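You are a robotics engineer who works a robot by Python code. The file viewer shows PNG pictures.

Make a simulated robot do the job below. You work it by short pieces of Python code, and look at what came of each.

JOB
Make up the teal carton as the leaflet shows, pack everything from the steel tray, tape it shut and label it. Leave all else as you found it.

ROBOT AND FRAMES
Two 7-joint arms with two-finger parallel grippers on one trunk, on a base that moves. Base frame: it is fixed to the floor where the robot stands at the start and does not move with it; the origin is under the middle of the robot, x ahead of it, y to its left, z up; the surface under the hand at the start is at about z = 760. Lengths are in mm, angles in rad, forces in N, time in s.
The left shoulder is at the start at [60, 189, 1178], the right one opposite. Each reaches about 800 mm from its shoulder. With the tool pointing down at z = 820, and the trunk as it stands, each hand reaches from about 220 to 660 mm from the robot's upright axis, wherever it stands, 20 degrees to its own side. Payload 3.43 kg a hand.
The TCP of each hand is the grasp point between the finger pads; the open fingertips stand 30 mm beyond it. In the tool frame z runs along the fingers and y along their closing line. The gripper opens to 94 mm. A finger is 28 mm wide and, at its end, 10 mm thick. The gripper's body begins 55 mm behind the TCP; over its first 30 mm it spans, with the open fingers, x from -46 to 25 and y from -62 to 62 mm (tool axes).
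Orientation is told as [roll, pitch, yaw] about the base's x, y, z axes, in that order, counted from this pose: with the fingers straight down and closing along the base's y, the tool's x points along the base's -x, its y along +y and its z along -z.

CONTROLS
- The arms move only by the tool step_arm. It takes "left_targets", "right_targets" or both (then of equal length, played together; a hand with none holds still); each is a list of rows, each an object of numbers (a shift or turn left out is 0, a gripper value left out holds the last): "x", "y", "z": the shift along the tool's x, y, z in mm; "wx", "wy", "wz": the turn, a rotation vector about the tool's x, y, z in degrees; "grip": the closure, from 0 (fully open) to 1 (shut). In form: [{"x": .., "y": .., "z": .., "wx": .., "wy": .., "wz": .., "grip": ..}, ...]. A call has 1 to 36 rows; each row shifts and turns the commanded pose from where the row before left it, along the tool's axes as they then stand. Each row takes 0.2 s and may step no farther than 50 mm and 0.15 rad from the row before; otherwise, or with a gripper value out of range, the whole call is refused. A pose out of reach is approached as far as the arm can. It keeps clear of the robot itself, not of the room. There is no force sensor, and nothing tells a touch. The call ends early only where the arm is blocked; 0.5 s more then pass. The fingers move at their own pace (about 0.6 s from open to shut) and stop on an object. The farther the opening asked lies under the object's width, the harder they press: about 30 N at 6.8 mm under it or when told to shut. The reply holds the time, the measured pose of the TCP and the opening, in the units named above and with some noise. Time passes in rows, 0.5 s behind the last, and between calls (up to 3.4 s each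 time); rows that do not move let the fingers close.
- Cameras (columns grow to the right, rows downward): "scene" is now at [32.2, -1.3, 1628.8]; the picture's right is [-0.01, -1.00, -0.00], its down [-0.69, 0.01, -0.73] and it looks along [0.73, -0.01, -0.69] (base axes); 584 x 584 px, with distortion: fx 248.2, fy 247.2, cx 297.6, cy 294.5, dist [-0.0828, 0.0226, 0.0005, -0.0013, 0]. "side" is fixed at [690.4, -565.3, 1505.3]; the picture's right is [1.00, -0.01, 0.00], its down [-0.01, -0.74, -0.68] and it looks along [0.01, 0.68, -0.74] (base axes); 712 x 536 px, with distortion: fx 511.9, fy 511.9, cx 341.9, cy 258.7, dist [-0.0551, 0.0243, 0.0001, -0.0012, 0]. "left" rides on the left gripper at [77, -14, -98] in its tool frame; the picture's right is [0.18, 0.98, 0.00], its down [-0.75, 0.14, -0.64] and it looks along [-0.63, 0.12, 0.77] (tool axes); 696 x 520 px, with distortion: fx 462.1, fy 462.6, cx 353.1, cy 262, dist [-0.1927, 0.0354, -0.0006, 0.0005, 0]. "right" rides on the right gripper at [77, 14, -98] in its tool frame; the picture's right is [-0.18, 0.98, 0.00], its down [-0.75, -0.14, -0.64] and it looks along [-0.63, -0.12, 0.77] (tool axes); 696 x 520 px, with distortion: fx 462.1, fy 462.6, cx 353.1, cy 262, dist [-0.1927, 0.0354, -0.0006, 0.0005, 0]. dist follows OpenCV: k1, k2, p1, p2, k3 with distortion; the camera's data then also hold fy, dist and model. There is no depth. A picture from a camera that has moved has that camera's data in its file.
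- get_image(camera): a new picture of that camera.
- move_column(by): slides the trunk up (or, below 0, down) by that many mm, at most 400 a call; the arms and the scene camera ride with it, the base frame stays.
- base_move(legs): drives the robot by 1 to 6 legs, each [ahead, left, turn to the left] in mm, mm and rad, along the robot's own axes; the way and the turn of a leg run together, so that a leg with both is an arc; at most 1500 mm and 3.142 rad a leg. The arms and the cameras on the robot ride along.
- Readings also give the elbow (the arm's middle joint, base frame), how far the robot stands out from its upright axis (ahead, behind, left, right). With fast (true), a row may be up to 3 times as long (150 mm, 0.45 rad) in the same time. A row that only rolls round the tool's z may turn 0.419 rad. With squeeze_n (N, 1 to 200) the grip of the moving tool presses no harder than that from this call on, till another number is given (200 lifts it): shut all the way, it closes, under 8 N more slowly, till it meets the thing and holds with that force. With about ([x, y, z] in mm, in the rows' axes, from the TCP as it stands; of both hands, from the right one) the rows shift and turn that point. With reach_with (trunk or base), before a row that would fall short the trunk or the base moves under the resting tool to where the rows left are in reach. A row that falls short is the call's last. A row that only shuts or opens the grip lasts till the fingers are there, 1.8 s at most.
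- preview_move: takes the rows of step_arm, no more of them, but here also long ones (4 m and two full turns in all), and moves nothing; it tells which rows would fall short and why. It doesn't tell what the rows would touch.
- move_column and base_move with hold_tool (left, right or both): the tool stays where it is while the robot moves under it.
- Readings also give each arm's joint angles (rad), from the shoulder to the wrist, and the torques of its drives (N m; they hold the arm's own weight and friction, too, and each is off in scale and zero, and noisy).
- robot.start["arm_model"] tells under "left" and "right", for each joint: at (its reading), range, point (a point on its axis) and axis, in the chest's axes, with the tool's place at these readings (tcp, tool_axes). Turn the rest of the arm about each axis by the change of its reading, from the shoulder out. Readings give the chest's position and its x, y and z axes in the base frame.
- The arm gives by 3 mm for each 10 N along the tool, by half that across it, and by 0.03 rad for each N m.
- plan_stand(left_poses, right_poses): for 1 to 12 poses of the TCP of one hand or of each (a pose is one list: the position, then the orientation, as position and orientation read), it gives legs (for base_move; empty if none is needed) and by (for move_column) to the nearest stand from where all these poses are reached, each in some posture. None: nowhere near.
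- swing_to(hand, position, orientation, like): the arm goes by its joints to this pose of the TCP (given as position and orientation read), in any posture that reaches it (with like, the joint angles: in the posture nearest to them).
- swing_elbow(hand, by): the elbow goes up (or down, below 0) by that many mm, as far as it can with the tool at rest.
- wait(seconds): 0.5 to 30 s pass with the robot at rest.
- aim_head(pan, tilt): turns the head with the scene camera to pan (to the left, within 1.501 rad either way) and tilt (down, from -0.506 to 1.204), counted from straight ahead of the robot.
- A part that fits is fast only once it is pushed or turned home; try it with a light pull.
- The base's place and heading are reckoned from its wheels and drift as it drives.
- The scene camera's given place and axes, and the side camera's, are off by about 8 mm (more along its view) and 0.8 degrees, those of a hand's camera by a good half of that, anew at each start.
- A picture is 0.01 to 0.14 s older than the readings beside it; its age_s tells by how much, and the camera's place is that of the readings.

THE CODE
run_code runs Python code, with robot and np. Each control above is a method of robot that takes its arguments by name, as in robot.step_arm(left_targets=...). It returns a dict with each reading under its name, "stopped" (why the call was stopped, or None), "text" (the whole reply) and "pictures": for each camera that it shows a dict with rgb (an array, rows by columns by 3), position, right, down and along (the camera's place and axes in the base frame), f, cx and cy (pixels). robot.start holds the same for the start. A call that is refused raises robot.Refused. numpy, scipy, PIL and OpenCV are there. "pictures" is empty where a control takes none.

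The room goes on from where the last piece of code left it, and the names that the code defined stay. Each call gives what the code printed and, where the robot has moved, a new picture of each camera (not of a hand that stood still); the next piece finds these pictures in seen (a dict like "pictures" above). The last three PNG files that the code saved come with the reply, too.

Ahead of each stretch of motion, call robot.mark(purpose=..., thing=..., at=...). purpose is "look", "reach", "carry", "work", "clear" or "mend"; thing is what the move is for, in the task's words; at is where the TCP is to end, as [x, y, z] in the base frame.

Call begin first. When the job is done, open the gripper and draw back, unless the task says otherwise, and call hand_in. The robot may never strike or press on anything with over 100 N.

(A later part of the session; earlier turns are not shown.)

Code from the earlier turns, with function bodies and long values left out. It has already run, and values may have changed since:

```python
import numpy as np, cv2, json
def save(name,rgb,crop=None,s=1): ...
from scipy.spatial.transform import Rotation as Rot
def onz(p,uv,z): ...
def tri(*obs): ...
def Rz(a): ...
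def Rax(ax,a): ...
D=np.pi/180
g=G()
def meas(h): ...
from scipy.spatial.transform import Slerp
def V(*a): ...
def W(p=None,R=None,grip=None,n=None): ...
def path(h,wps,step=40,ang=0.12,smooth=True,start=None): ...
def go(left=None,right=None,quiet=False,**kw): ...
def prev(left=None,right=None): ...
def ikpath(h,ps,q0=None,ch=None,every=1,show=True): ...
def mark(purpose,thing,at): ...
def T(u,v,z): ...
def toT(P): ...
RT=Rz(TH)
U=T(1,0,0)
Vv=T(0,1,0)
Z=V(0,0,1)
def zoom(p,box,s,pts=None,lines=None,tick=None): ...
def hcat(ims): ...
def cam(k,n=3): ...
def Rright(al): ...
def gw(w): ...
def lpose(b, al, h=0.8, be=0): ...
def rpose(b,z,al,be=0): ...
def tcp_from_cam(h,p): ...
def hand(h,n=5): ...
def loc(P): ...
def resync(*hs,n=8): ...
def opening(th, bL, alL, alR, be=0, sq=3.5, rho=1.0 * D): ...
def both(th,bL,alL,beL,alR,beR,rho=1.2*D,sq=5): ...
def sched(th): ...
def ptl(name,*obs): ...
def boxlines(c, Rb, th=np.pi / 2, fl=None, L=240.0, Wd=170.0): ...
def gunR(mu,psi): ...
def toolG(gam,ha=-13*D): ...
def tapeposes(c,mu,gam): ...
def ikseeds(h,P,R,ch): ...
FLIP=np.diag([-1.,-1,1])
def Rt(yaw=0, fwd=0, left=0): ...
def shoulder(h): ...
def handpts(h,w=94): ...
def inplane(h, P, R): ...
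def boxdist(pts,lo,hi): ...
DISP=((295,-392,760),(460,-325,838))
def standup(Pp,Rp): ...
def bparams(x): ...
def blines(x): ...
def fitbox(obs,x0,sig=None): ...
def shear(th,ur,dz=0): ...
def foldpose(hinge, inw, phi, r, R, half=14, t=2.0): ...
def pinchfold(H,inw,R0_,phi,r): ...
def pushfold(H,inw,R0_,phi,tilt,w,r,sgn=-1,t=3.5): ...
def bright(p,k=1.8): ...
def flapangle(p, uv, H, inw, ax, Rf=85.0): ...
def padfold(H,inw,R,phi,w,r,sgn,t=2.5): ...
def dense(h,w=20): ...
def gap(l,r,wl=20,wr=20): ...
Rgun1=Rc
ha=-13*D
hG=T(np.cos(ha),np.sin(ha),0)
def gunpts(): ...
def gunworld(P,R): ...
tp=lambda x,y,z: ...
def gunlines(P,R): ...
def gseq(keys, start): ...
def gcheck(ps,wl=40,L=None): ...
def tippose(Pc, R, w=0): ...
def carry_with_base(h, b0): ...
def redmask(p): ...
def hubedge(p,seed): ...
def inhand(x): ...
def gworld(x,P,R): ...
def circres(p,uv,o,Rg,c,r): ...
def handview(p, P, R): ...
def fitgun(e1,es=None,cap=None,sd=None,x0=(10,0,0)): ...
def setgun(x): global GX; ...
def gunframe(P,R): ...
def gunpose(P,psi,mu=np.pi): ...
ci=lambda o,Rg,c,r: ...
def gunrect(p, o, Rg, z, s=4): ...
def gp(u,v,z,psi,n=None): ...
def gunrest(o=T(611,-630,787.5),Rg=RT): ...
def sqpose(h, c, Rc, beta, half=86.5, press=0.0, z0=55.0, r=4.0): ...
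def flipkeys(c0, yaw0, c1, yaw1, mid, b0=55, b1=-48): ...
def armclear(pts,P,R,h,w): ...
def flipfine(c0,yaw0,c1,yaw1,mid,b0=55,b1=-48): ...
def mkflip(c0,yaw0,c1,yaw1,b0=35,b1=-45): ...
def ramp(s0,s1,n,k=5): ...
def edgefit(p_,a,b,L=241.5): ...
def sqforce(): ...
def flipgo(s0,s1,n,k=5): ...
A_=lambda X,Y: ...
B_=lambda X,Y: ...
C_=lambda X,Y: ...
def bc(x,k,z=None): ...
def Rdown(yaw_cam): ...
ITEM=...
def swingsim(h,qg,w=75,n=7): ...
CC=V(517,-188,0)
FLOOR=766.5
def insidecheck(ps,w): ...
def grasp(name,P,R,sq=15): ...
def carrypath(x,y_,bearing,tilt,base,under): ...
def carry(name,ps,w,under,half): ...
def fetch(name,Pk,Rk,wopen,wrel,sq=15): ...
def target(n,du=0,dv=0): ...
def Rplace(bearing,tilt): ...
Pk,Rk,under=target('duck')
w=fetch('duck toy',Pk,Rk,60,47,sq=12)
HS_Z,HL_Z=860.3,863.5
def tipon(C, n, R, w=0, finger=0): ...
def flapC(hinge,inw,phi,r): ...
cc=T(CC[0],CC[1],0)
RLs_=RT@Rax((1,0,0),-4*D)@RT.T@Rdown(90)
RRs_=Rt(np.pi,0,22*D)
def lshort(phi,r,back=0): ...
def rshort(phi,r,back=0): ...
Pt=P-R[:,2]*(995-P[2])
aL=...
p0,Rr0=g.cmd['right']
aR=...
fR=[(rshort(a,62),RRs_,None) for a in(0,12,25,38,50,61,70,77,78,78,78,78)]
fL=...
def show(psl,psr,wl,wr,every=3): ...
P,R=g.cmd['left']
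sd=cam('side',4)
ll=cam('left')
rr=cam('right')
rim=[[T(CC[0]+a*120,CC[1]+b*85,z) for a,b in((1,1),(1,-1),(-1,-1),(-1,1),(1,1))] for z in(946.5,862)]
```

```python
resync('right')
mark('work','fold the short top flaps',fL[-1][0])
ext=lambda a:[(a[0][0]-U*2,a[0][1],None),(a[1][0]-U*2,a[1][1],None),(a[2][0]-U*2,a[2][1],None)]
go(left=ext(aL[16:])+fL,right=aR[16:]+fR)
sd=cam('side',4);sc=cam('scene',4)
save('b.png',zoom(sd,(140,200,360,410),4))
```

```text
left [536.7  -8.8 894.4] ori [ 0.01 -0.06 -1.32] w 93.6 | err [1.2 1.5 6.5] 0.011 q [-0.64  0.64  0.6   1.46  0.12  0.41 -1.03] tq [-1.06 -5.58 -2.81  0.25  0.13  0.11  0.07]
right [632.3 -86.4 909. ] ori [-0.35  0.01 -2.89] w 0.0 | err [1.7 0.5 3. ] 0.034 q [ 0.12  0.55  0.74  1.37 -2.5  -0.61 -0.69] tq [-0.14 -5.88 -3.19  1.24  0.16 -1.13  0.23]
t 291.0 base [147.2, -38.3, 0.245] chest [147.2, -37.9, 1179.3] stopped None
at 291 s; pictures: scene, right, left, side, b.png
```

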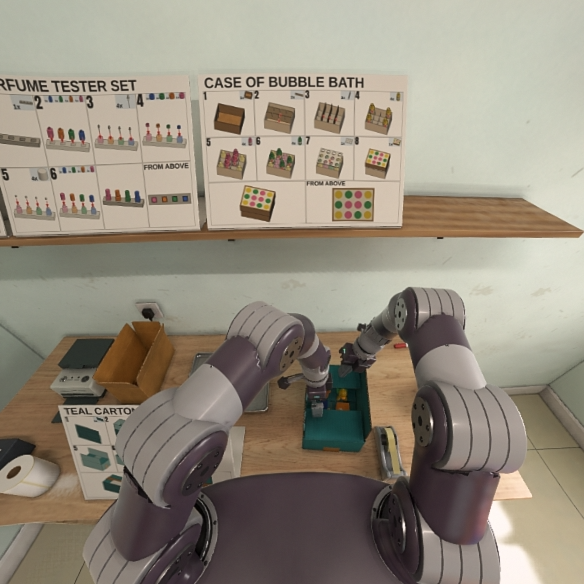

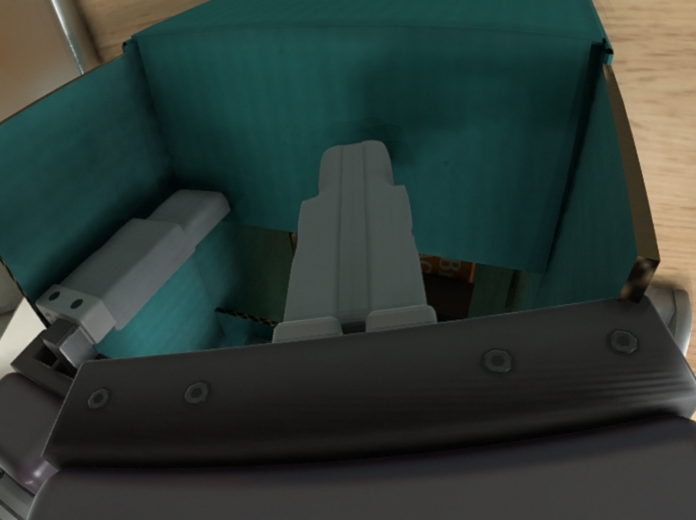

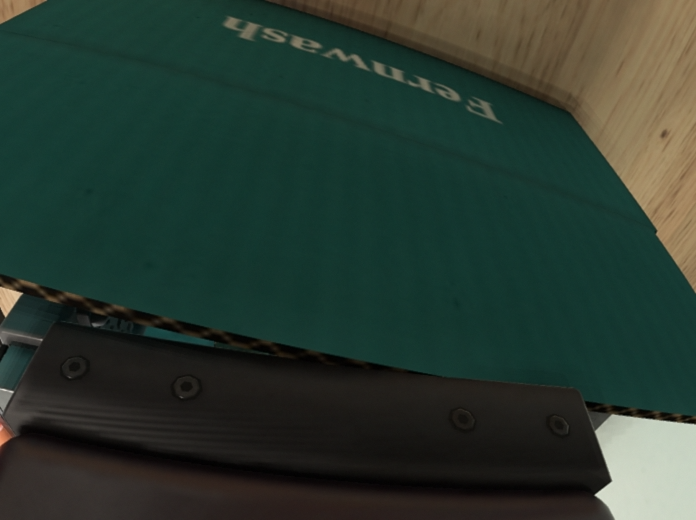

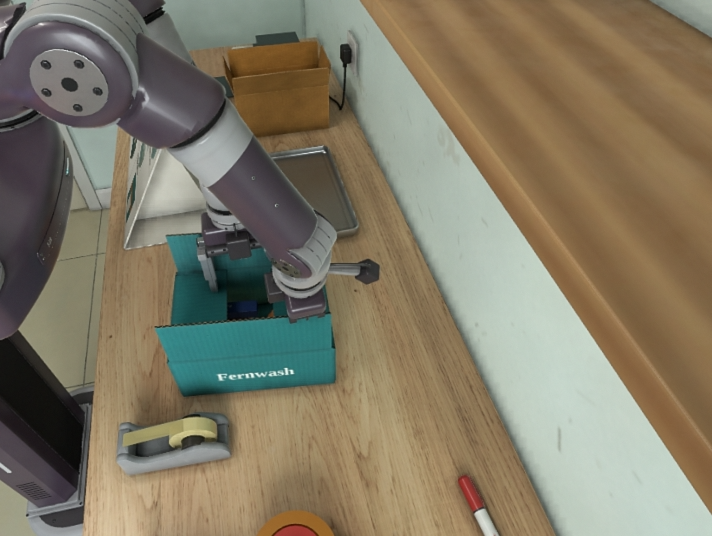

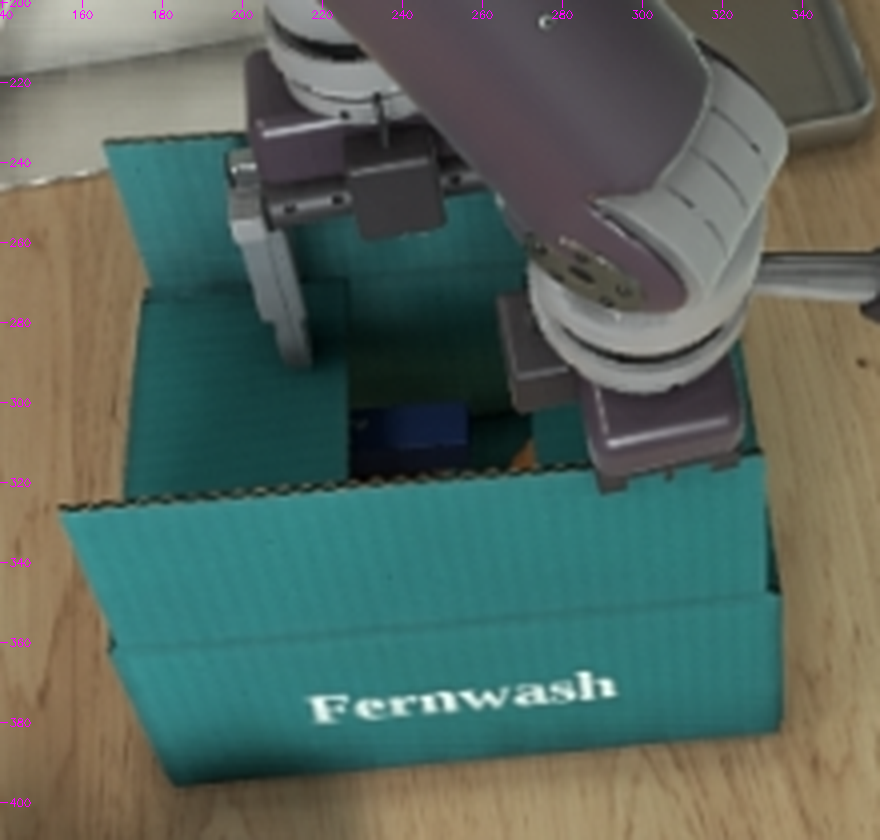

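```python
ll=cam('left');rr=cam('right');sd=cam('side',6);SO=V(-3,6,0)
for nm,p_,uv,z in[('sd bot NR',sd,(183,395.5),761),('sd bot FR',sd,(334.5,382),761),('sd hinge NR',sd,(166.5,361.5),863),('sd hinge FR',sd,(334,347.5),863),('sd hinge NL',sd,(175,271.5),863),('sd top NR',sd,(154.5,326),948),('sd top FR',sd,(330,312.5),948),('sd top NL',sd,(165.5,234.5),948)]: print(nm,(toT(onz(p_,uv,z))+SO-CC).round(1))
for nm,p_,uv,z in[('r hinge FL',rr,(124,44),863),('r hinge FR',rr,(611,50),863),('r top FR',rr,(650,262),948),('l hinge FL',ll,(657,232),863),('l bot FL',ll,(571,111),761),('l top a',ll,(0,280),948),('l top b',ll,(695,418),948)]: print(nm,(toT(onz(p_,uv,z))-CC).round(1))
print(toT(meas('left')[0])-CC,toT(meas('right')[0])-CC)
```

```text
sd bot NR [-129.1  -77.5  761. ]
sd bot FR [ 110.7 -110.1  761. ]
sd hinge NR [-130.   -76.6  863. ]
sd hinge FR [ 110.3 -109.6  863. ]
sd hinge NL [-113.    96.1  863. ]
sd top NR [-125.   -75.1  948. ]
sd top FR [ 105.5 -107.4  948. ]
sd top NL [-108.2   96.8  948. ]
r hinge FL [128.8  59.2 863. ]
r hinge FR [ 113.6 -111.8  863. ]
r top FR [ 110.1 -109.7  948. ]
l hinge FL [125.3  60.4 863. ]
l bot FL [126.   61.3 761. ]
l top a [-51.7  85.4 948. ]
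l top b [ 84.2  68.4 948. ]
[  1.54  49.28 894.4 ] [ 75.46 -49.19 909.  ]
at 291 s; pictures: none, as the robot has not moved
```

```python
KC=V(CC[0]-1,CC[1]-7.8,0);KY=-8.2
def setK(c,yaw):
    global KC,KY,KR,Kx,Ky;KC=np.array(c,float);KY=yaw;KR=RT@Rz(KY*D);Kx,Ky=KR[:,0],KR[:,1]
setK(KC,KY)
K=lambda x,y_,z:T(KC[0],KC[1],z)+Kx*x+Ky*y_
toK=lambda P:KR.T@(P-T(KC[0],KC[1],0))
KRt=lambda R:KR@RT.T@R
RLh=KRt(Rdown(90));PLh=K(1.5,43,888.5)
p0,R0l=g.cmd['left'];print(toK(p0).round(1))
psl=path('left',[W(p0+Z*10,R0l,n=1),W(PLh+Z*9.5,RLh,n=3),W(PLh,RLh,n=2)])
mark('mend','short top flaps',PLh);go(left=psl)
RRl=KRt(Rt(np.pi,0,36*D))
def rlong(phi,r,back=0,x=62,R=None):
    R=RRl if R is None else R
    C,n=flapC(K(x,-85,HL_Z),Ky,phi,r);return tipon(C+n*back,n,R)
p0,R0r=g.cmd['right']
aR=path('right',[W(p0+Z*45,R0r,n=2),W(p0+Z*84-Ky*22,Slerp([0,1],Rot.from_matrix([R0r,RRl]))(0.5).as_matrix(),n=3),W(rlong(0,62,16)+Z*32,RRl,n=3),W(rlong(0,62,9),RRl,n=2)])
fR=[(rlong(a,r),RRl,None) for a,r in((0,62),(11,62),(23,62),(35,62),(47,61),(59,60),(70,59),(79,58),(86,57),(90,57))]
show(None,aR+fR,94,0,2)
print([round(min(np.hypot(toK(p)[1]+85,max(0,toK(p)[2]-948)) for p in x[0]+dense('right',0)@x[1].T)) for x in aR])
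```

```text
[ -7.   55.5 887.9]
left [543.9 -20.1 889. ] ori [ 0.    0.   -1.46] w 93.2 | err [-1.3  1.8  0.5] 0.006 q [-0.68  0.71  0.55  1.39 -0.01  0.5  -1.02] tq [  0.35 -12.12  -8.56  -4.18  -0.04  -0.54  -0.05]
right [632.2 -86.1 909. ] ori [-0.35  0.01 -2.89] w 0.0 | err [1.6 0.8 3. ] 0.034 q [ 0.12  0.55  0.74  1.38 -2.5  -0.61 -0.69] tq [-0.37 -6.27 -3.71  0.68  0.3  -1.01  0.15]
t 292.6 base [147.1, -38.3, 0.245] chest [148.1, -37.3, 1180.2] stopped None
0 gap 21 R [ 74. -49. 931.] [ 0.1  0.5  0.7  1.4 -2.5 -0.7 -0.7] 0
2 gap 11 R [ 73. -52. 969.] [ 0.2  0.4  0.7  1.4 -2.5 -0.7 -0.7] 0
4 gap 28 R [ 71. -71. 990.] [ 0.2  0.4  0.7  1.5 -2.4 -0.8 -0.7] 0
6 gap 85 R [  49. -127.  983.] [ 0.4  0.4  0.7  1.4 -2.4 -0.9 -0.9] 0
8 gap 100 R [  42. -143.  963.] [ 0.5  0.5  0.7  1.4 -2.4 -0.9 -0.9] 0
10 gap 87 R [  44. -128.  944.] [ 0.5  0.5  0.8  1.4 -2.3 -0.9 -1. ] 0
12 gap 65 R [  48. -104.  940.] [ 0.4  0.5  0.8  1.4 -2.3 -0.8 -1. ] 0
14 gap 54 R [ 51. -83. 925.] [ 0.3  0.5  0.8  1.4 -2.2 -0.8 -1. ] 0
16 gap 31 R [ 55. -56. 915.] [ 0.3  0.5  0.8  1.4 -2.1 -0.8 -1. ] 0
18 gap 33 R [ 55. -54. 899.] [ 0.3  0.6  0.9  1.4 -2.1 -0.8 -1. ] 0
19 gap 33 R [ 55. -54. 895.] [ 0.3  0.6  0.9  1.4 -2.1 -0.8 -1. ] 0
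[17, 37, 42, 44, 37, 15, 17, 19, 15, 9]
at 293 s; pictures: scene, left, side
```

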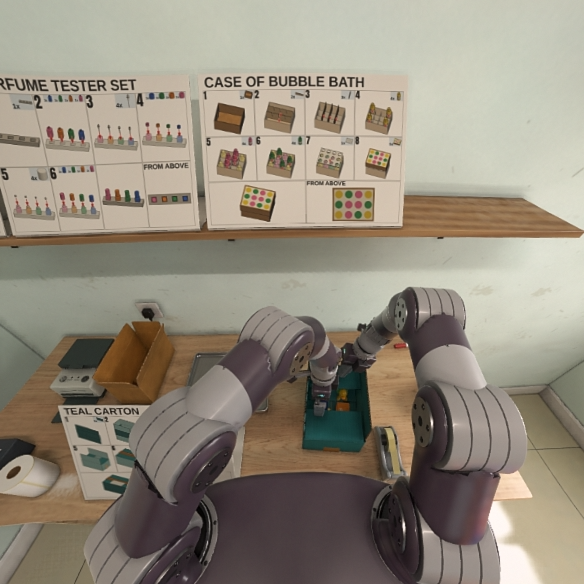

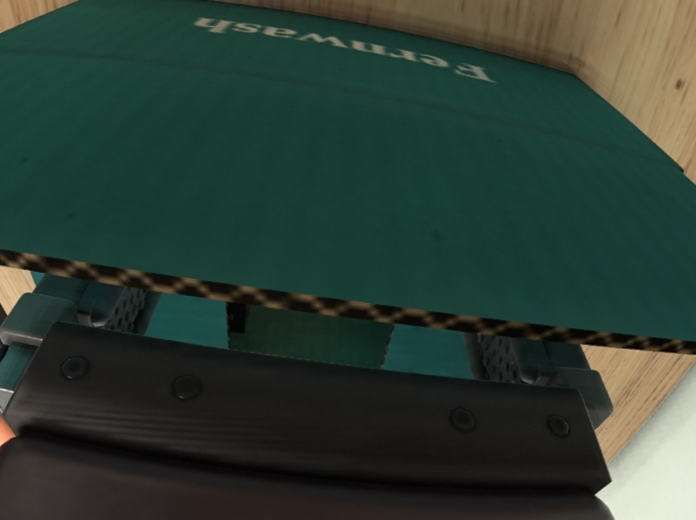

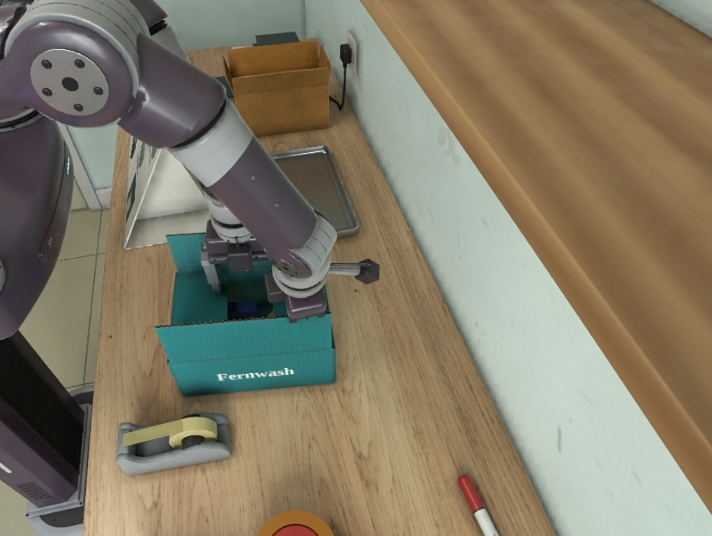

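```python
zr=R0r[:,2]
aR=path('right',[W(p0-zr*45+Z*3,R0r,n=2),W(p0-zr*98,Slerp([0,1],Rot.from_matrix([R0r,RRl]))(0.6).as_matrix(),n=2),W(rlong(0,62,16)+Z*36,RRl,n=3),W(rlong(0,62,9),RRl,n=2)])
gs=[round(gap(meas('left'),x,94,0)) for x in aR];print(gs)
tips=lambda x:np.array([toK(x[0]+x[1]@V(a,b,z_)) for a in(-14,14) for b in(-10,10) for z_ in(30,15,0)])
print([round(np.min(np.hypot(tips(x)[:,1]+85,np.maximum(0,tips(x)[:,2]-948)))) for x in aR])
if min(gs)>18:
    mark('reach','long top flaps',aR[-1][0]);go(right=aR,quiet=True)
    mark('work','fold the long top flaps',fR[-1][0]);go(right=fR[:8])
    sd=cam('side',4);save('b.png',zoom(sd,(140,200,360,410),4))
```

```text
[26, 31, 36, 42, 62, 88, 101, 100, 95]
[35, 27, 29, 30, 16, 22, 22, 17, 10]
left [544.  -20.6 888.2] ori [ 0.    0.01 -1.46] w 93.6 | err [-1.2  1.3 -0.3] 0.008 q [-0.68  0.73  0.51  1.42 -0.01  0.48 -1.01] tq [ -1.06 -12.24  -8.19  -3.63   0.15  -0.34   0.02]
right [614.9 -96.5 907.4] ori [-0.62  0.   -3.04] w 0.0 | err [ 1.3 -0.3  1.2] 0.004 q [ 0.27  0.52  0.87  1.36 -2.14 -0.76 -1.  ] tq [-0.98 -8.56 -7.2  -1.45  0.16 -0.46 -0.01]
t 297.5 base [147.1, -38.3, 0.245] chest [148.8, -37.9, 1180.8] stopped None
at 297 s; pictures: scene, right, side, b.png
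```

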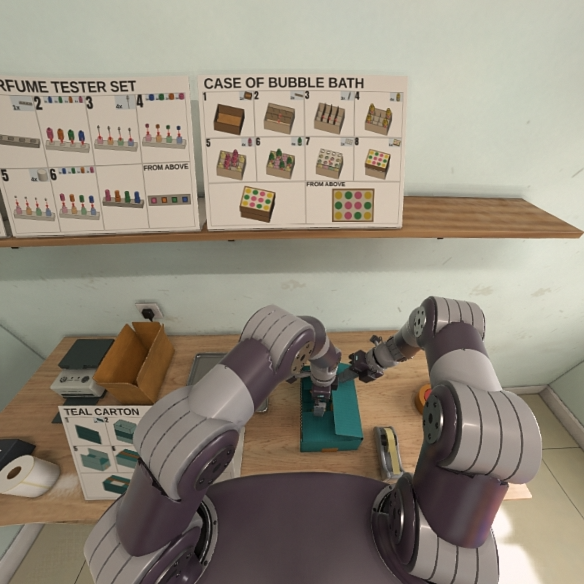

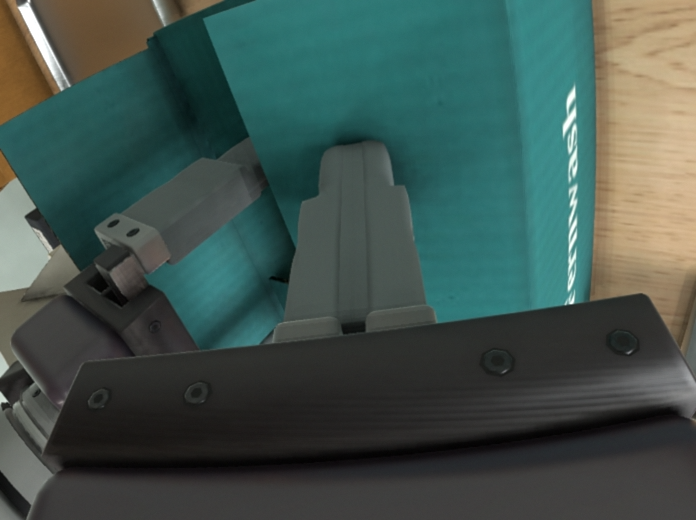

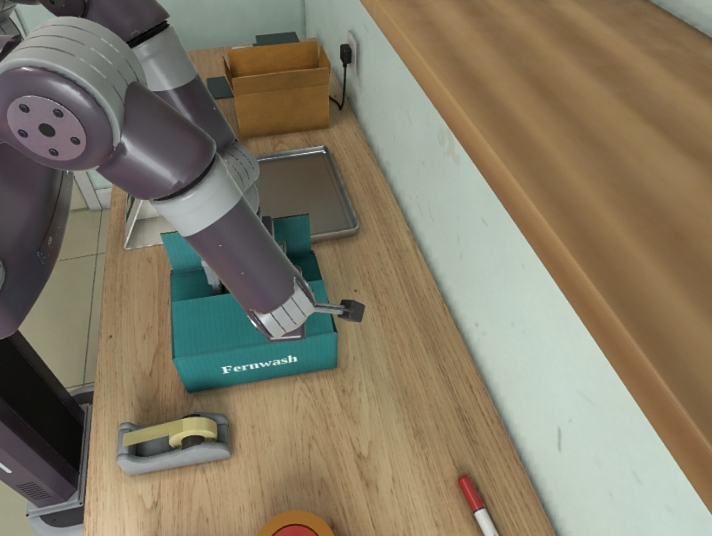

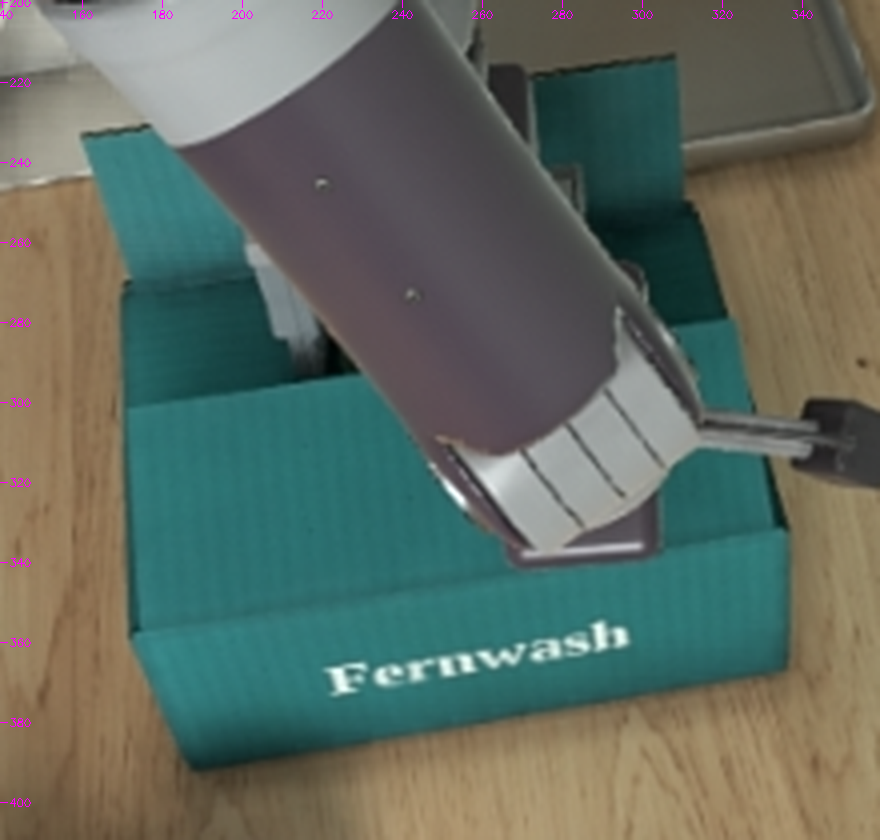

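```python
rr=cam('right');sd=cam('side',6)
Q={}
for nm,p_,uv,z in[('NR',sd,(172,358),863),('FR',sd,(336,331.5),863),('NL',sd,(169.5,270),863),('FL',sd,(312,249.5),863),('topNL',sd,(159.5,233),948),('topFL',sd,(308,213),948)]: Q[nm]=toT(onz(p_,uv,z))+SO;print(nm,(Q[nm]-CC).round(1))
print('r FL',(toT(onz(rr,(147,39),863))-CC).round(1),'r top FL',(toT(onz(rr,(0,125),948))-CC).round(1))
c4=(Q['NR']+Q['FR']+Q['NL']+Q['FL'])/4;dd=(Q['FR']-Q['NR'])+(Q['FL']-Q['NL']);print(c4,np.arctan2(dd[1],dd[0])/D)
setK(c4,np.arctan2(dd[1],dd[0])/D)
print('right tip',toK(meas('right')[0]+meas('right')[1]@V(0,0,30)).round(1),'left',toK(meas('left')[0]).round(1))
X,e=tri((sd,(322.5,279.5)),(rr,(204,18)));print('flap corner',toK(X).round(1),e)
```

```text
NR [-122.1  -72.5  863. ]
FR [119.7 -82.8 863. ]
NL [-121.9  101.6  863. ]
FL [119.   92.3 863. ]
topNL [-117.2  102.4  948. ]
topFL [115.6  93.4 948. ]
r FL [121.1  87.9 863. ] r top FL [118.   57.9 948. ]
[ 515.66 -178.34  863.  ] -2.331362955027648
right tip [ 61.8 -44.6 883.1] left [  6.   26.7 888.2]
flap corner [121.9 -18.1 898.8] [0.6, 0.6]
at 297 s; pictures: none, as the robot has not moved
```

```python
setK(V(516,-179.5,0),-2.3)
RRl2=KRt(Rt(np.pi,0,36*D))
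fR2=[(rlong(75,44,R=RRl2),RRl2,None),(rlong(84,46,R=RRl2),RRl2,None),(rlong(90,47,R=RRl2),RRl2,None),(rlong(90,47,-4.5,R=RRl2),RRl2,None)]
print([round(gap(meas('left'),x,94,0)) for x in fR2])
mark('work','fold the long top flaps',fR2[-1][0]);go(right=fR2)
WL=42
RLl=KRt(Rt(0,14*D,0))
def llong(phi,r,back=0,x=-62):
    C,n=flapC(K(x,85,HL_Z),-Ky,phi,r);C=C+n*back
    lo=RLl@V(-14,0,30) if (RLl@V(-14,0,30))[2]<(RLl@V(14,0,30))[2] else RLl@V(14,0,30)
    return C-lo-Ky*WL/2
p0,R0l=g.cmd['left'];S=Slerp([0,1],Rot.from_matrix([R0l,RLl]))
aL=path('left',[W(p0+Z*55+Ky*8,R0l,n=3),W(p0+Z*108+Ky*22-Kx*15,S(0.15).as_matrix(),gw(WL),n=3),W(llong(0,60,12)+Z*50,S(0.95).as_matrix(),n=9),W(llong(0,60,9),RLl,n=3)])
fL=[(llong(a,r),RLl,None) for a,r in((0,60),(12,60),(25,60),(38,60),(51,61),(63,62),(74,63),(83,64),(90,64))]+[(llong(90,64,-6),RLl,None)]
show(aL+fL,None,WL,0,2);print([round(gap(x,meas('right'),94,0)) for x in aL[:8]]);prev(left=aL+fL)
```

```text
[25, 22, 21, 23]
left [546.3 -20.9 889.9] ori [ 0.01  0.01 -1.46] w 93.6 | err [1.1 1.  1.4] 0.011 q [-0.68  0.73  0.51  1.42 -0.02  0.48 -1.01] tq [ -1.6  -11.85  -7.66  -2.99   0.32   0.04  -0.06]
right [616.4 -84.  892.7] ori [-0.62  0.   -2.94] w 0.0 | err [ 1.9 -1.1  2.1] 0.012 q [ 0.23  0.6   0.84  1.3  -2.19 -0.78 -1.01] tq [-2.15 -8.24 -6.62 -1.48  0.42 -0.36 -0.05]
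t 298.6 base [147.2, -38.3, 0.245] chest [148.9, -38.6, 1180.9] stopped None
0 gap 21 L [  7.  37. 907.] [-0.7  0.7  0.5  1.4  0.   0.5 -1. ] 0
2 gap 43 L [  7.  43. 944.] [-0.7  0.6  0.5  1.5  0.   0.6 -1. ] 0
4 gap 75 L [ -2.  52. 986.] [-0.7  0.5  0.5  1.6  0.   0.6 -0.9] 0
6 gap 90 L [-13.  61. 999.] [-0.7  0.4  0.5  1.7  0.   0.5 -0.7] 0
8 gap 95 L [ -26.   71. 1002.] [-0.7  0.3  0.5  1.8 -0.   0.4 -0.3] 0
10 gap 100 L [ -39.   79. 1004.] [-0.7  0.2  0.6  1.9 -0.1  0.4  0.1] 0
12 gap 103 L [ -49.   86. 1006.] [-0.7  0.1  0.6  1.9 -0.3  0.3  0.6] 0
14 gap 103 L [ -54.   88. 1006.] [-0.8  0.1  0.7  1.8 -0.4  0.3  1. ] 0
16 gap 101 L [-54.  87. 978.] [-0.8  0.1  0.8  1.8 -0.6  0.3  1.2] 0
18 gap 93 L [-54.  76. 956.] [-0.8  0.1  0.9  1.7 -0.6  0.3  1.4] 0
20 gap 72 L [-55.  51. 951.] [-0.9  0.2  0.9  1.6 -0.6  0.3  1.4] 0
22 gap 53 L [-56.  28. 936.] [-0.9  0.3  0.9  1.5 -0.6  0.3  1.4] 0
24 gap 44 L [-56.  15. 915.] [-0.9  0.3  0.9  1.5 -0.6  0.3  1.5] 0
26 gap 42 L [-57.  11. 897.] [-0.9  0.4  0.9  1.4 -0.7  0.3  1.5] 0
27 gap 43 L [-57.  11. 891.] [-0.9  0.4  1.   1.4 -0.7  0.3  1.5] 0
[22, 29, 43, 61, 76, 85, 98, 102]
37 rows: every row is in reach
at 299 s; pictures: scene, right, side
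```

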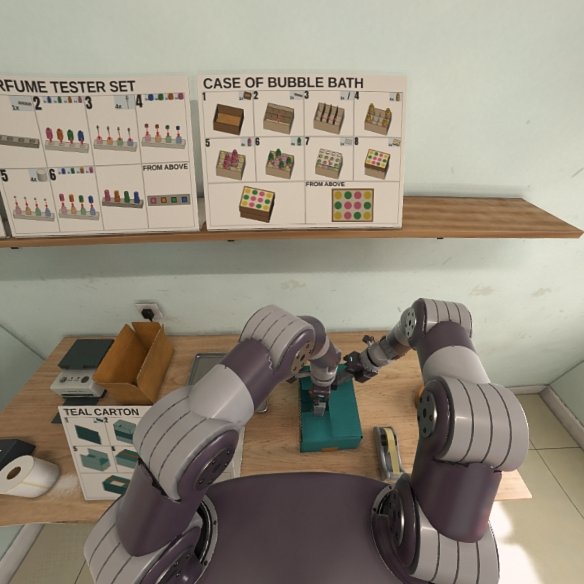

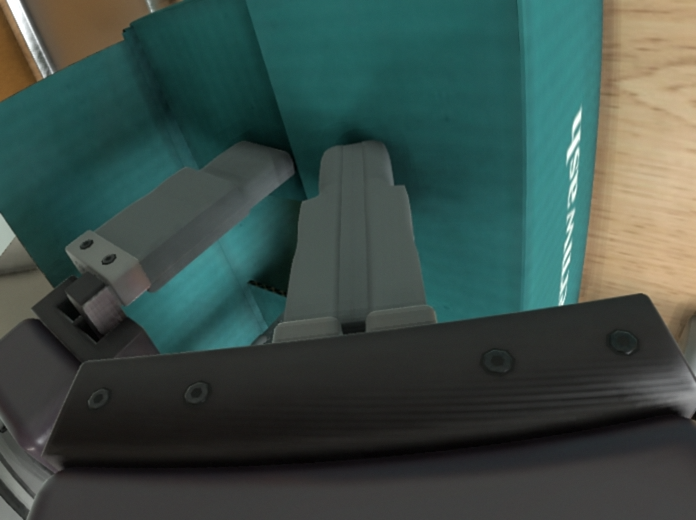

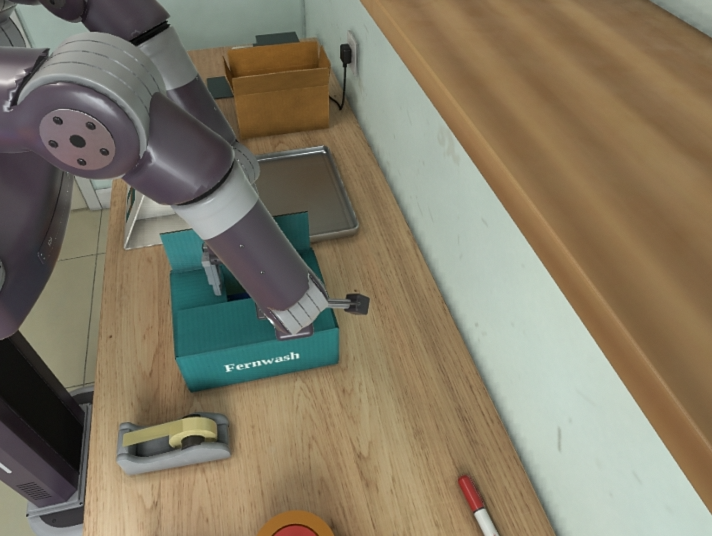

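```python
pr,Rr_=g.cmd['right']
mark('reach','long top flaps',aL[14][0]);go(left=aL[:15],right=[(pr-Z*2.5,Rr_,None)])
sd=cam('side',6);ll=cam('left');rr=cam('right')
save('b.png',zoom(sd,(140,200,360,410),4))
```

```text
left [ 473.1   16.2 1004.9] ori [ 0.01 -0.23  0.12] w 42.0 | err [-0.8  0.6 -1.1] 0.002 q [-0.76  0.04  0.77  1.83 -0.44  0.35  1.04] tq [-0.06 -7.78 -8.08 -3.61 -0.14  0.   -0.04]
right [616.2 -84.3 891.7] ori [-0.62  0.   -2.94] w 0.0 | err [ 1.7 -1.4  3.6] 0.005 q [ 0.23  0.61  0.84  1.29 -2.19 -0.78 -1.01] tq [-1.87 -6.95 -5.13 -1.09  0.11  0.59 -0.06]
t 304.3 base [147.2, -38.3, 0.245] chest [146.3, -38.1, 1181.1] stopped None
at 304 s; pictures: scene, left, side, b.png
```

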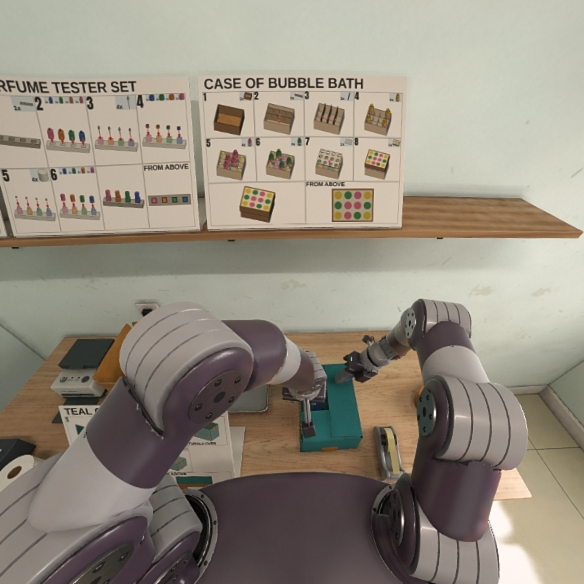

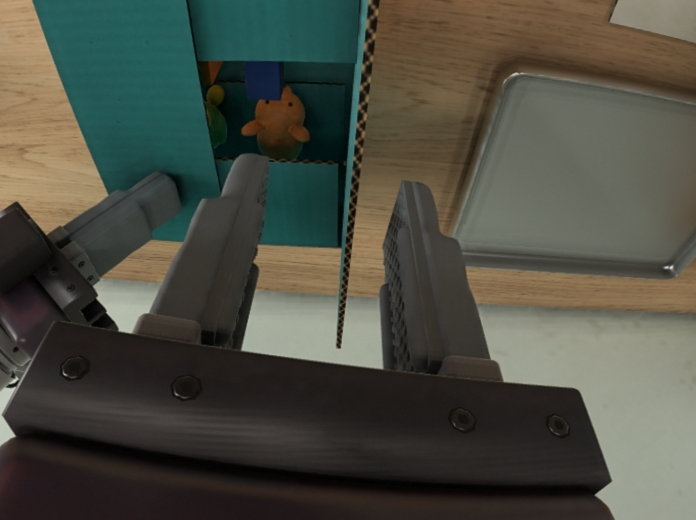

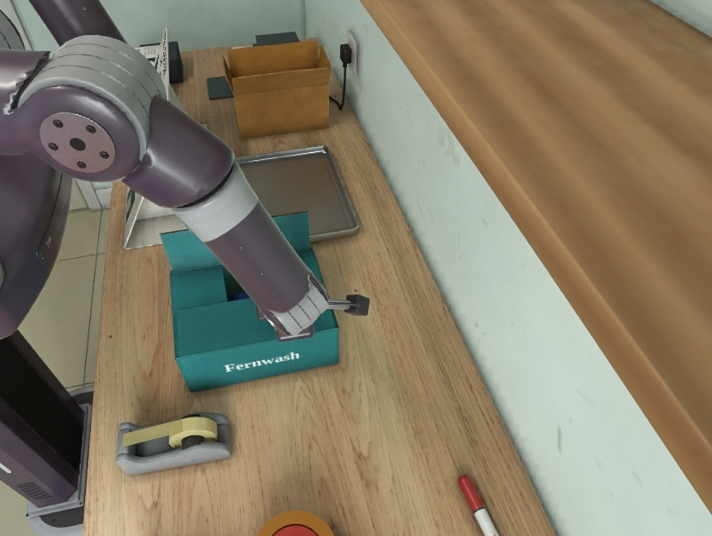

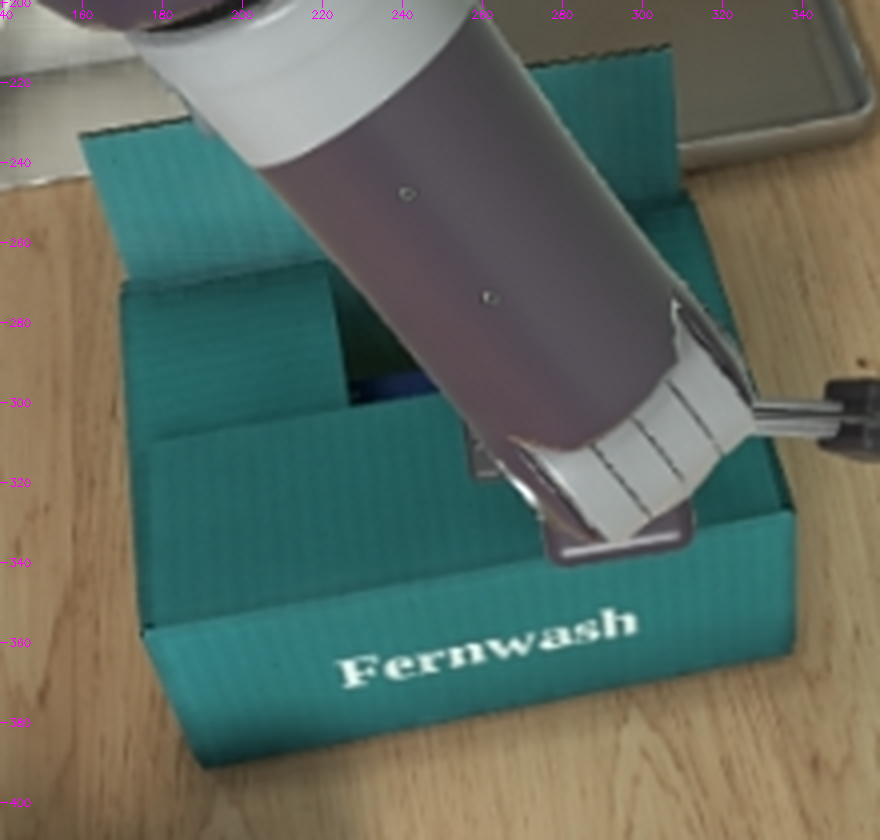

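```python
Q={}
for nm,p_,uv,z in[('NR',sd,(174.5,357),863),('FR',sd,(337.5,327),863),('NL',sd,(169,270.5),863),('FL',sd,(311.5,247.5),863)]: Q[nm]=toT(onz(p_,uv,z))+SO;print(nm,(Q[nm]).round(1))
c4=(Q['NR']+Q['FR']+Q['NL']+Q['FL'])/4;dd=(Q['FR']-Q['NR'])+(Q['FL']-Q['NL']);print(c4,np.arctan2(dd[1],dd[0])/D)
a,b=toT(onz(ll,(375,0),948)),toT(onz(ll,(338.5,347),948));print('left flap top',a.round(1),b.round(1),np.arctan2(b[1]-a[1],b[0]-a[0])/D)
a2,b2=toT(onz(ll,(187,0),865)),toT(onz(ll,(220,190),865));print('right flap edge',a2.round(1),b2.round(1),np.arctan2(b2[1]-a2[1],b2[0]-a2[0])/D)
yw=np.mean([np.arctan2(dd[1],dd[0])/D,np.arctan2(b[1]-a[1],b[0]-a[0])/D])
vL=np.interp(c4[0],[a[0],b[0]],[a[1],b[1]])-85;vR=np.interp(c4[0],[a2[0],b2[0]],[a2[1],b2[1]])+0.5;print(vL,vR)
setK(V(c4[0],(vL+vR)/2,0),yw);RLl=KRt(Rt(0,14*D,0))
aL2=path('left',[W(llong(0,60,9)+Z*15,RLl,n=2),W(llong(0,60,6),RLl,n=1)])
fL=[(llong(a_,r),RLl,None) for a_,r in((0,60),(12,60),(25,60),(38,60),(51,61),(63,62),(74,63),(83,64),(90,64))]+[(llong(90,64,-6),RLl,None)]
if abs(vL-vR)<6:
    mark('work','fold the long top flaps',fL[-1][0]);go(left=aL2+fL)
    sd=cam('side',6);ll=cam('left');save('b.png',zoom(sd,(140,200,360,410),4))
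```

```text
NR [ 398.5 -259.6  863. ]
FR [ 640.8 -263.4  863. ]
NL [394.2 -87.3 863. ]
FL [636.1 -90.8 863. ]
[ 517.41 -175.27  863.  ] -0.8594135286486989
left flap top [411.8 -91.2 948. ] [631.2 -93.3 948. ] -0.5638396872561621
right flap edge [ 448.5 -178.3  865. ] [ 578.2 -180.   865. ] -0.7835290954989924
-177.22578658317326 -178.7137040599263
left [489.8 -58.6 895.6] ori [ 0.   -0.24  0.23] w 41.9 | err [-1.2  1.4  4.1] 0.002 q [-0.93  0.39  0.98  1.36 -0.63  0.33  1.5 ] tq [-1.35 -5.7  -5.07 -2.48  0.01 -1.24  0.  ]
right [616.  -84.2 891.8] ori [-0.62  0.   -2.94] w 0.0 | err [ 1.5 -1.3  3.7] 0.007 q [ 0.23  0.61  0.84  1.29 -2.19 -0.78 -1.01] tq [-2.46 -6.93 -4.67 -0.41  0.11  0.1  -0.03]
t 307.3 base [147.2, -38.3, 0.245] chest [147.6, -38.5, 1182.3] stopped None
at 307 s; pictures: scene, left, side, b.png
```

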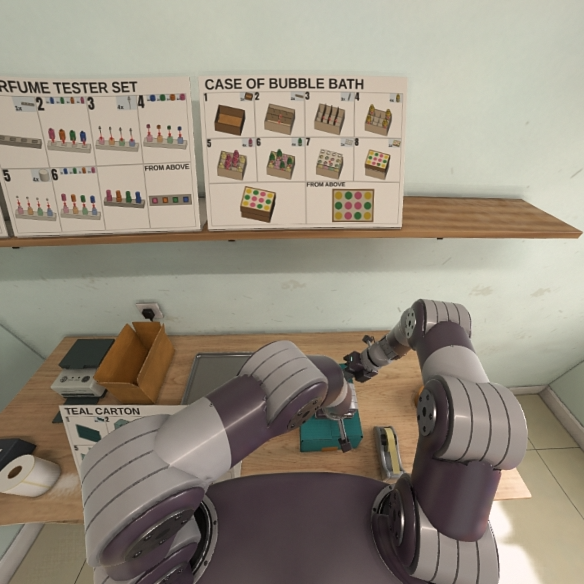

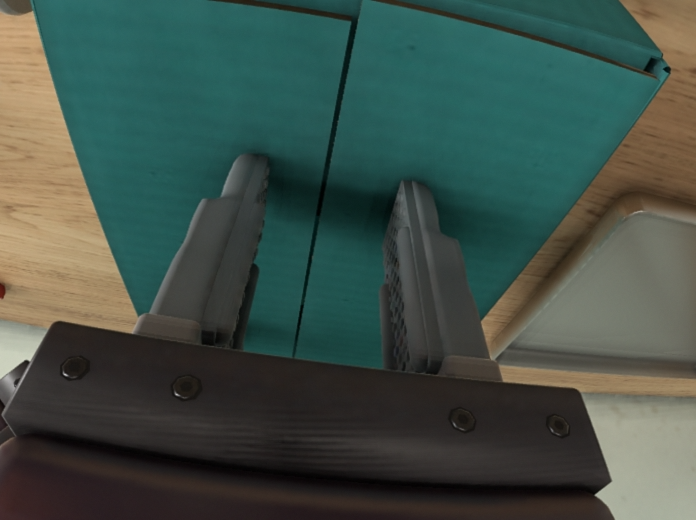

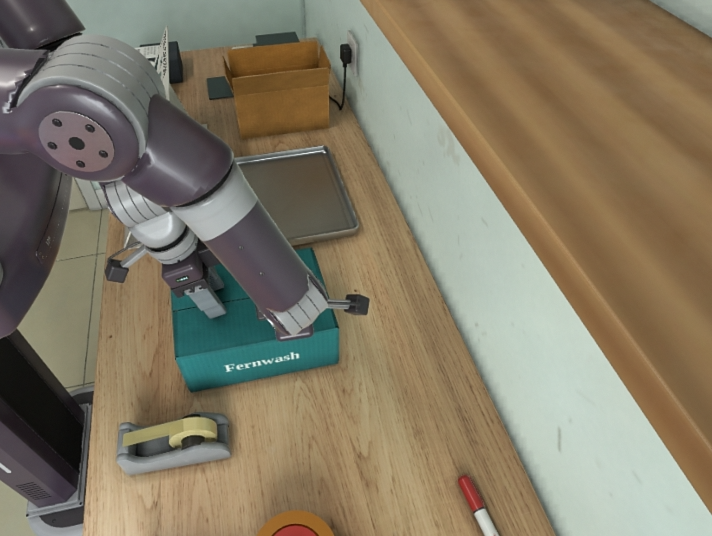

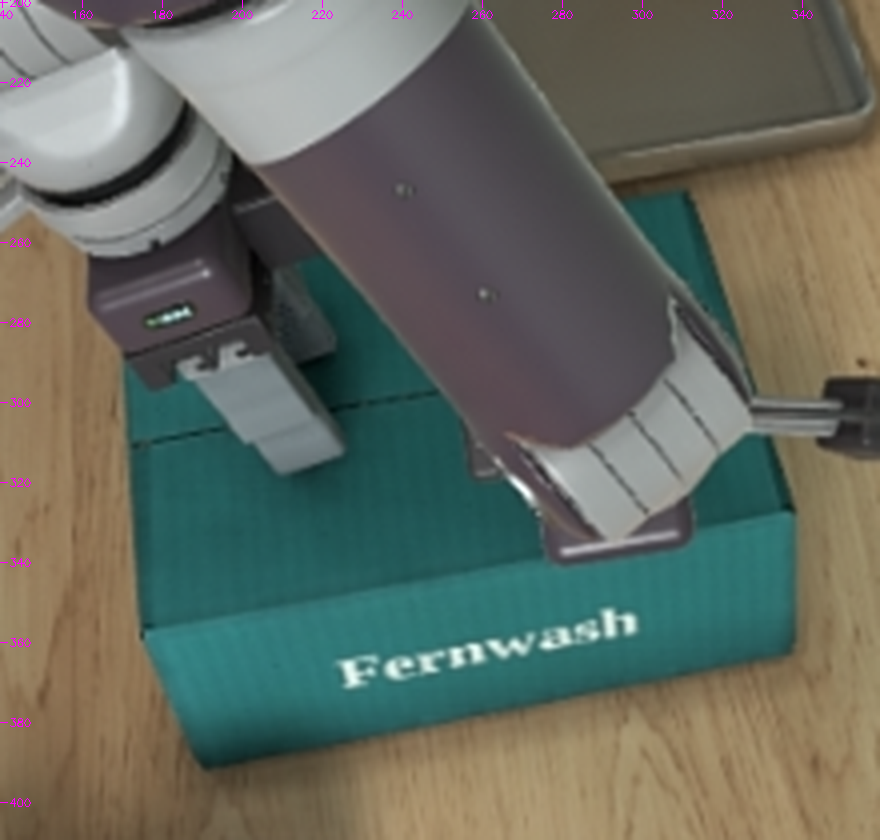

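```python
sc=cam('scene',6)
GO=T(611,-626,787.5)
def gungrasp(GO,gam,Rg=RT):
    return GO+Rg@V(-183.7,73.5,7.5),Rg@toolG(gam*D,ha)@FLIP
for gam in(30,35,40):
    Pg2,Rg2=gungrasp(GO,gam);p0,R0r=g.cmd['right'];S=Slerp([0,1],Rot.from_matrix([R0r,Rg2]))
    Ppre=Pg2-hG*22+Z*50
    ps=path('right',[W(p0+Z*22-Vv*10,R0r,n=2),W(T(520,-380,955),S(0.4).as_matrix(),gw(60),n=5),W(Ppre+Z*18,S(0.95).as_matrix(),n=6),W(Ppre,Rg2,n=2)])
    o=ikpath('right',ps+[(Pg2,Rg2)],show=False);print(gam,o[-2][0].round(2),o[-1][0].round(2),round(max(x[1] for x in o),1),[round(boxdist(x[0]+dense('right',60)@x[1].T,*DISP)) for x in ps][::2],[round(boxdist(x[0]+dense('right',60)@x[1].T,(465,-645,760),(625,-490,824))) for x in ps][::2])
c_=lambda x,y_,r,z:[GO+RT@V(x+r*np.cos(a),y_+r*np.sin(a),z) for a in np.linspace(0,6.284,25)]
save('a.png',hcat([zoom(sc,(405,365,470,430),10,lines=[c_(0,0,12,26),c_(-89.6,79.2,54,24.5)]),zoom(sd,(245,495,345,536),6,lines=[[p-RT@SO for p in c_(-89.6,79.2,54,24.5)]])]))
```

```text
30 [ 1.16  0.16  1.64  1.04 -1.51 -0.41 -2.5 ] [ 1.1   0.44  1.61  0.82 -1.39 -0.4  -2.58] 0.1 [107, 116, 97, 89, 79, 85, 110, 100] [203, 203, 169, 119, 70, 48, 32, 23]
35 [ 1.2   0.19  1.64  1.06 -1.37 -0.51 -2.69] [ 1.14  0.47  1.61  0.83 -1.26 -0.5  -2.75] 0.1 [107, 117, 98, 90, 80, 85, 107, 98] [203, 203, 169, 119, 70, 49, 32, 22]
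40 [ 1.25  0.23  1.64  1.06 -1.29 -0.61 -2.81] [ 1.18  0.5   1.61  0.83 -1.19 -0.6  -2.85] 0.1 [107, 117, 98, 90, 80, 86, 104, 96] [203, 203, 169, 119, 70, 50, 33, 22]
at 307 s; pictures: a.png
```

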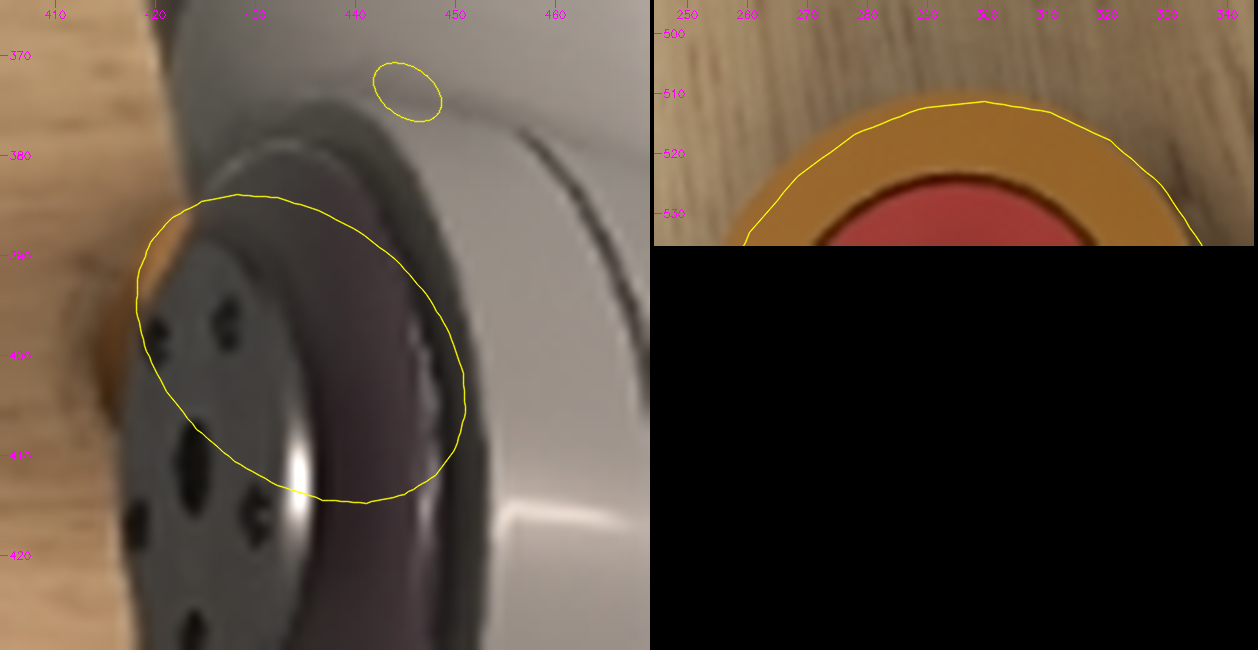

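```python
GO=T(609,-625,787.5);gam=35
Pg2,Rg2=gungrasp(GO,gam);S=Slerp([0,1],Rot.from_matrix([R0r,Rg2]));Ppre=Pg2-hG*22+Z*50
ps=path('right',[W(p0+Z*22-Vv*10,R0r,n=2),W(T(520,-380,955),S(0.4).as_matrix(),gw(60),n=5),W(Ppre+Z*18,S(0.95).as_matrix(),n=6),W(Ppre,Rg2,n=2)])
pl,Rl=g.cmd['left'];prev(right=ps)
mark('reach','tape gun',Pg2);go(right=ps,left=[(pl-Z*3,Rl,None)])
rr=cam('right');Rgun6=rr
hl=lambda GO,Rg=RT:[[GO+Rg@(V(-153.5,66.5,14.5)+V(np.cos(ha),np.sin(ha),0)*a+V(-np.sin(ha),np.cos(ha),0)*b) for a,b in((0,-10.5),(0,10.5),(-129,10.5),(-129,-10.5),(0,-10.5))],[GO+Rg@V(-89.6+54*np.cos(a),79.2+54*np.sin(a),24.9) for a in np.linspace(0,6.284,41)]]
save('a.png',hcat([zoom(rr,(130,0,530,400),2,lines=hl(GO)),zoom(Rgun1,(130,0,530,400),2,lines=hl(T(611,-630,787.5)))]))
```

```text
15 rows: every row is in reach
left [489.8 -58.6 895.5] ori [ 0.   -0.24  0.23] w 41.9 | err [-1.2  1.4  7. ] 0.002 q [-0.92  0.41  0.89  1.44 -0.65  0.32  1.52] tq [-1.74 -3.14 -2.42 -0.64  0.36 -1.05  0.04]
right [ 522.  -431.8  845. ] ori [ 0.01  0.61 -3.12] w 59.6 | err [-2.4  0.5  0. ] 0.006 q [ 1.22  0.14  1.64  1.09 -1.37 -0.51 -2.69] tq [-0.13 -8.6  -8.79 -2.7   0.23 -0.74  0.01]
t 310.8 base [147.2, -38.3, 0.245] chest [146.6, -37.6, 1173.8] stopped None
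at 311 s; pictures: scene, right, side, a.png
```

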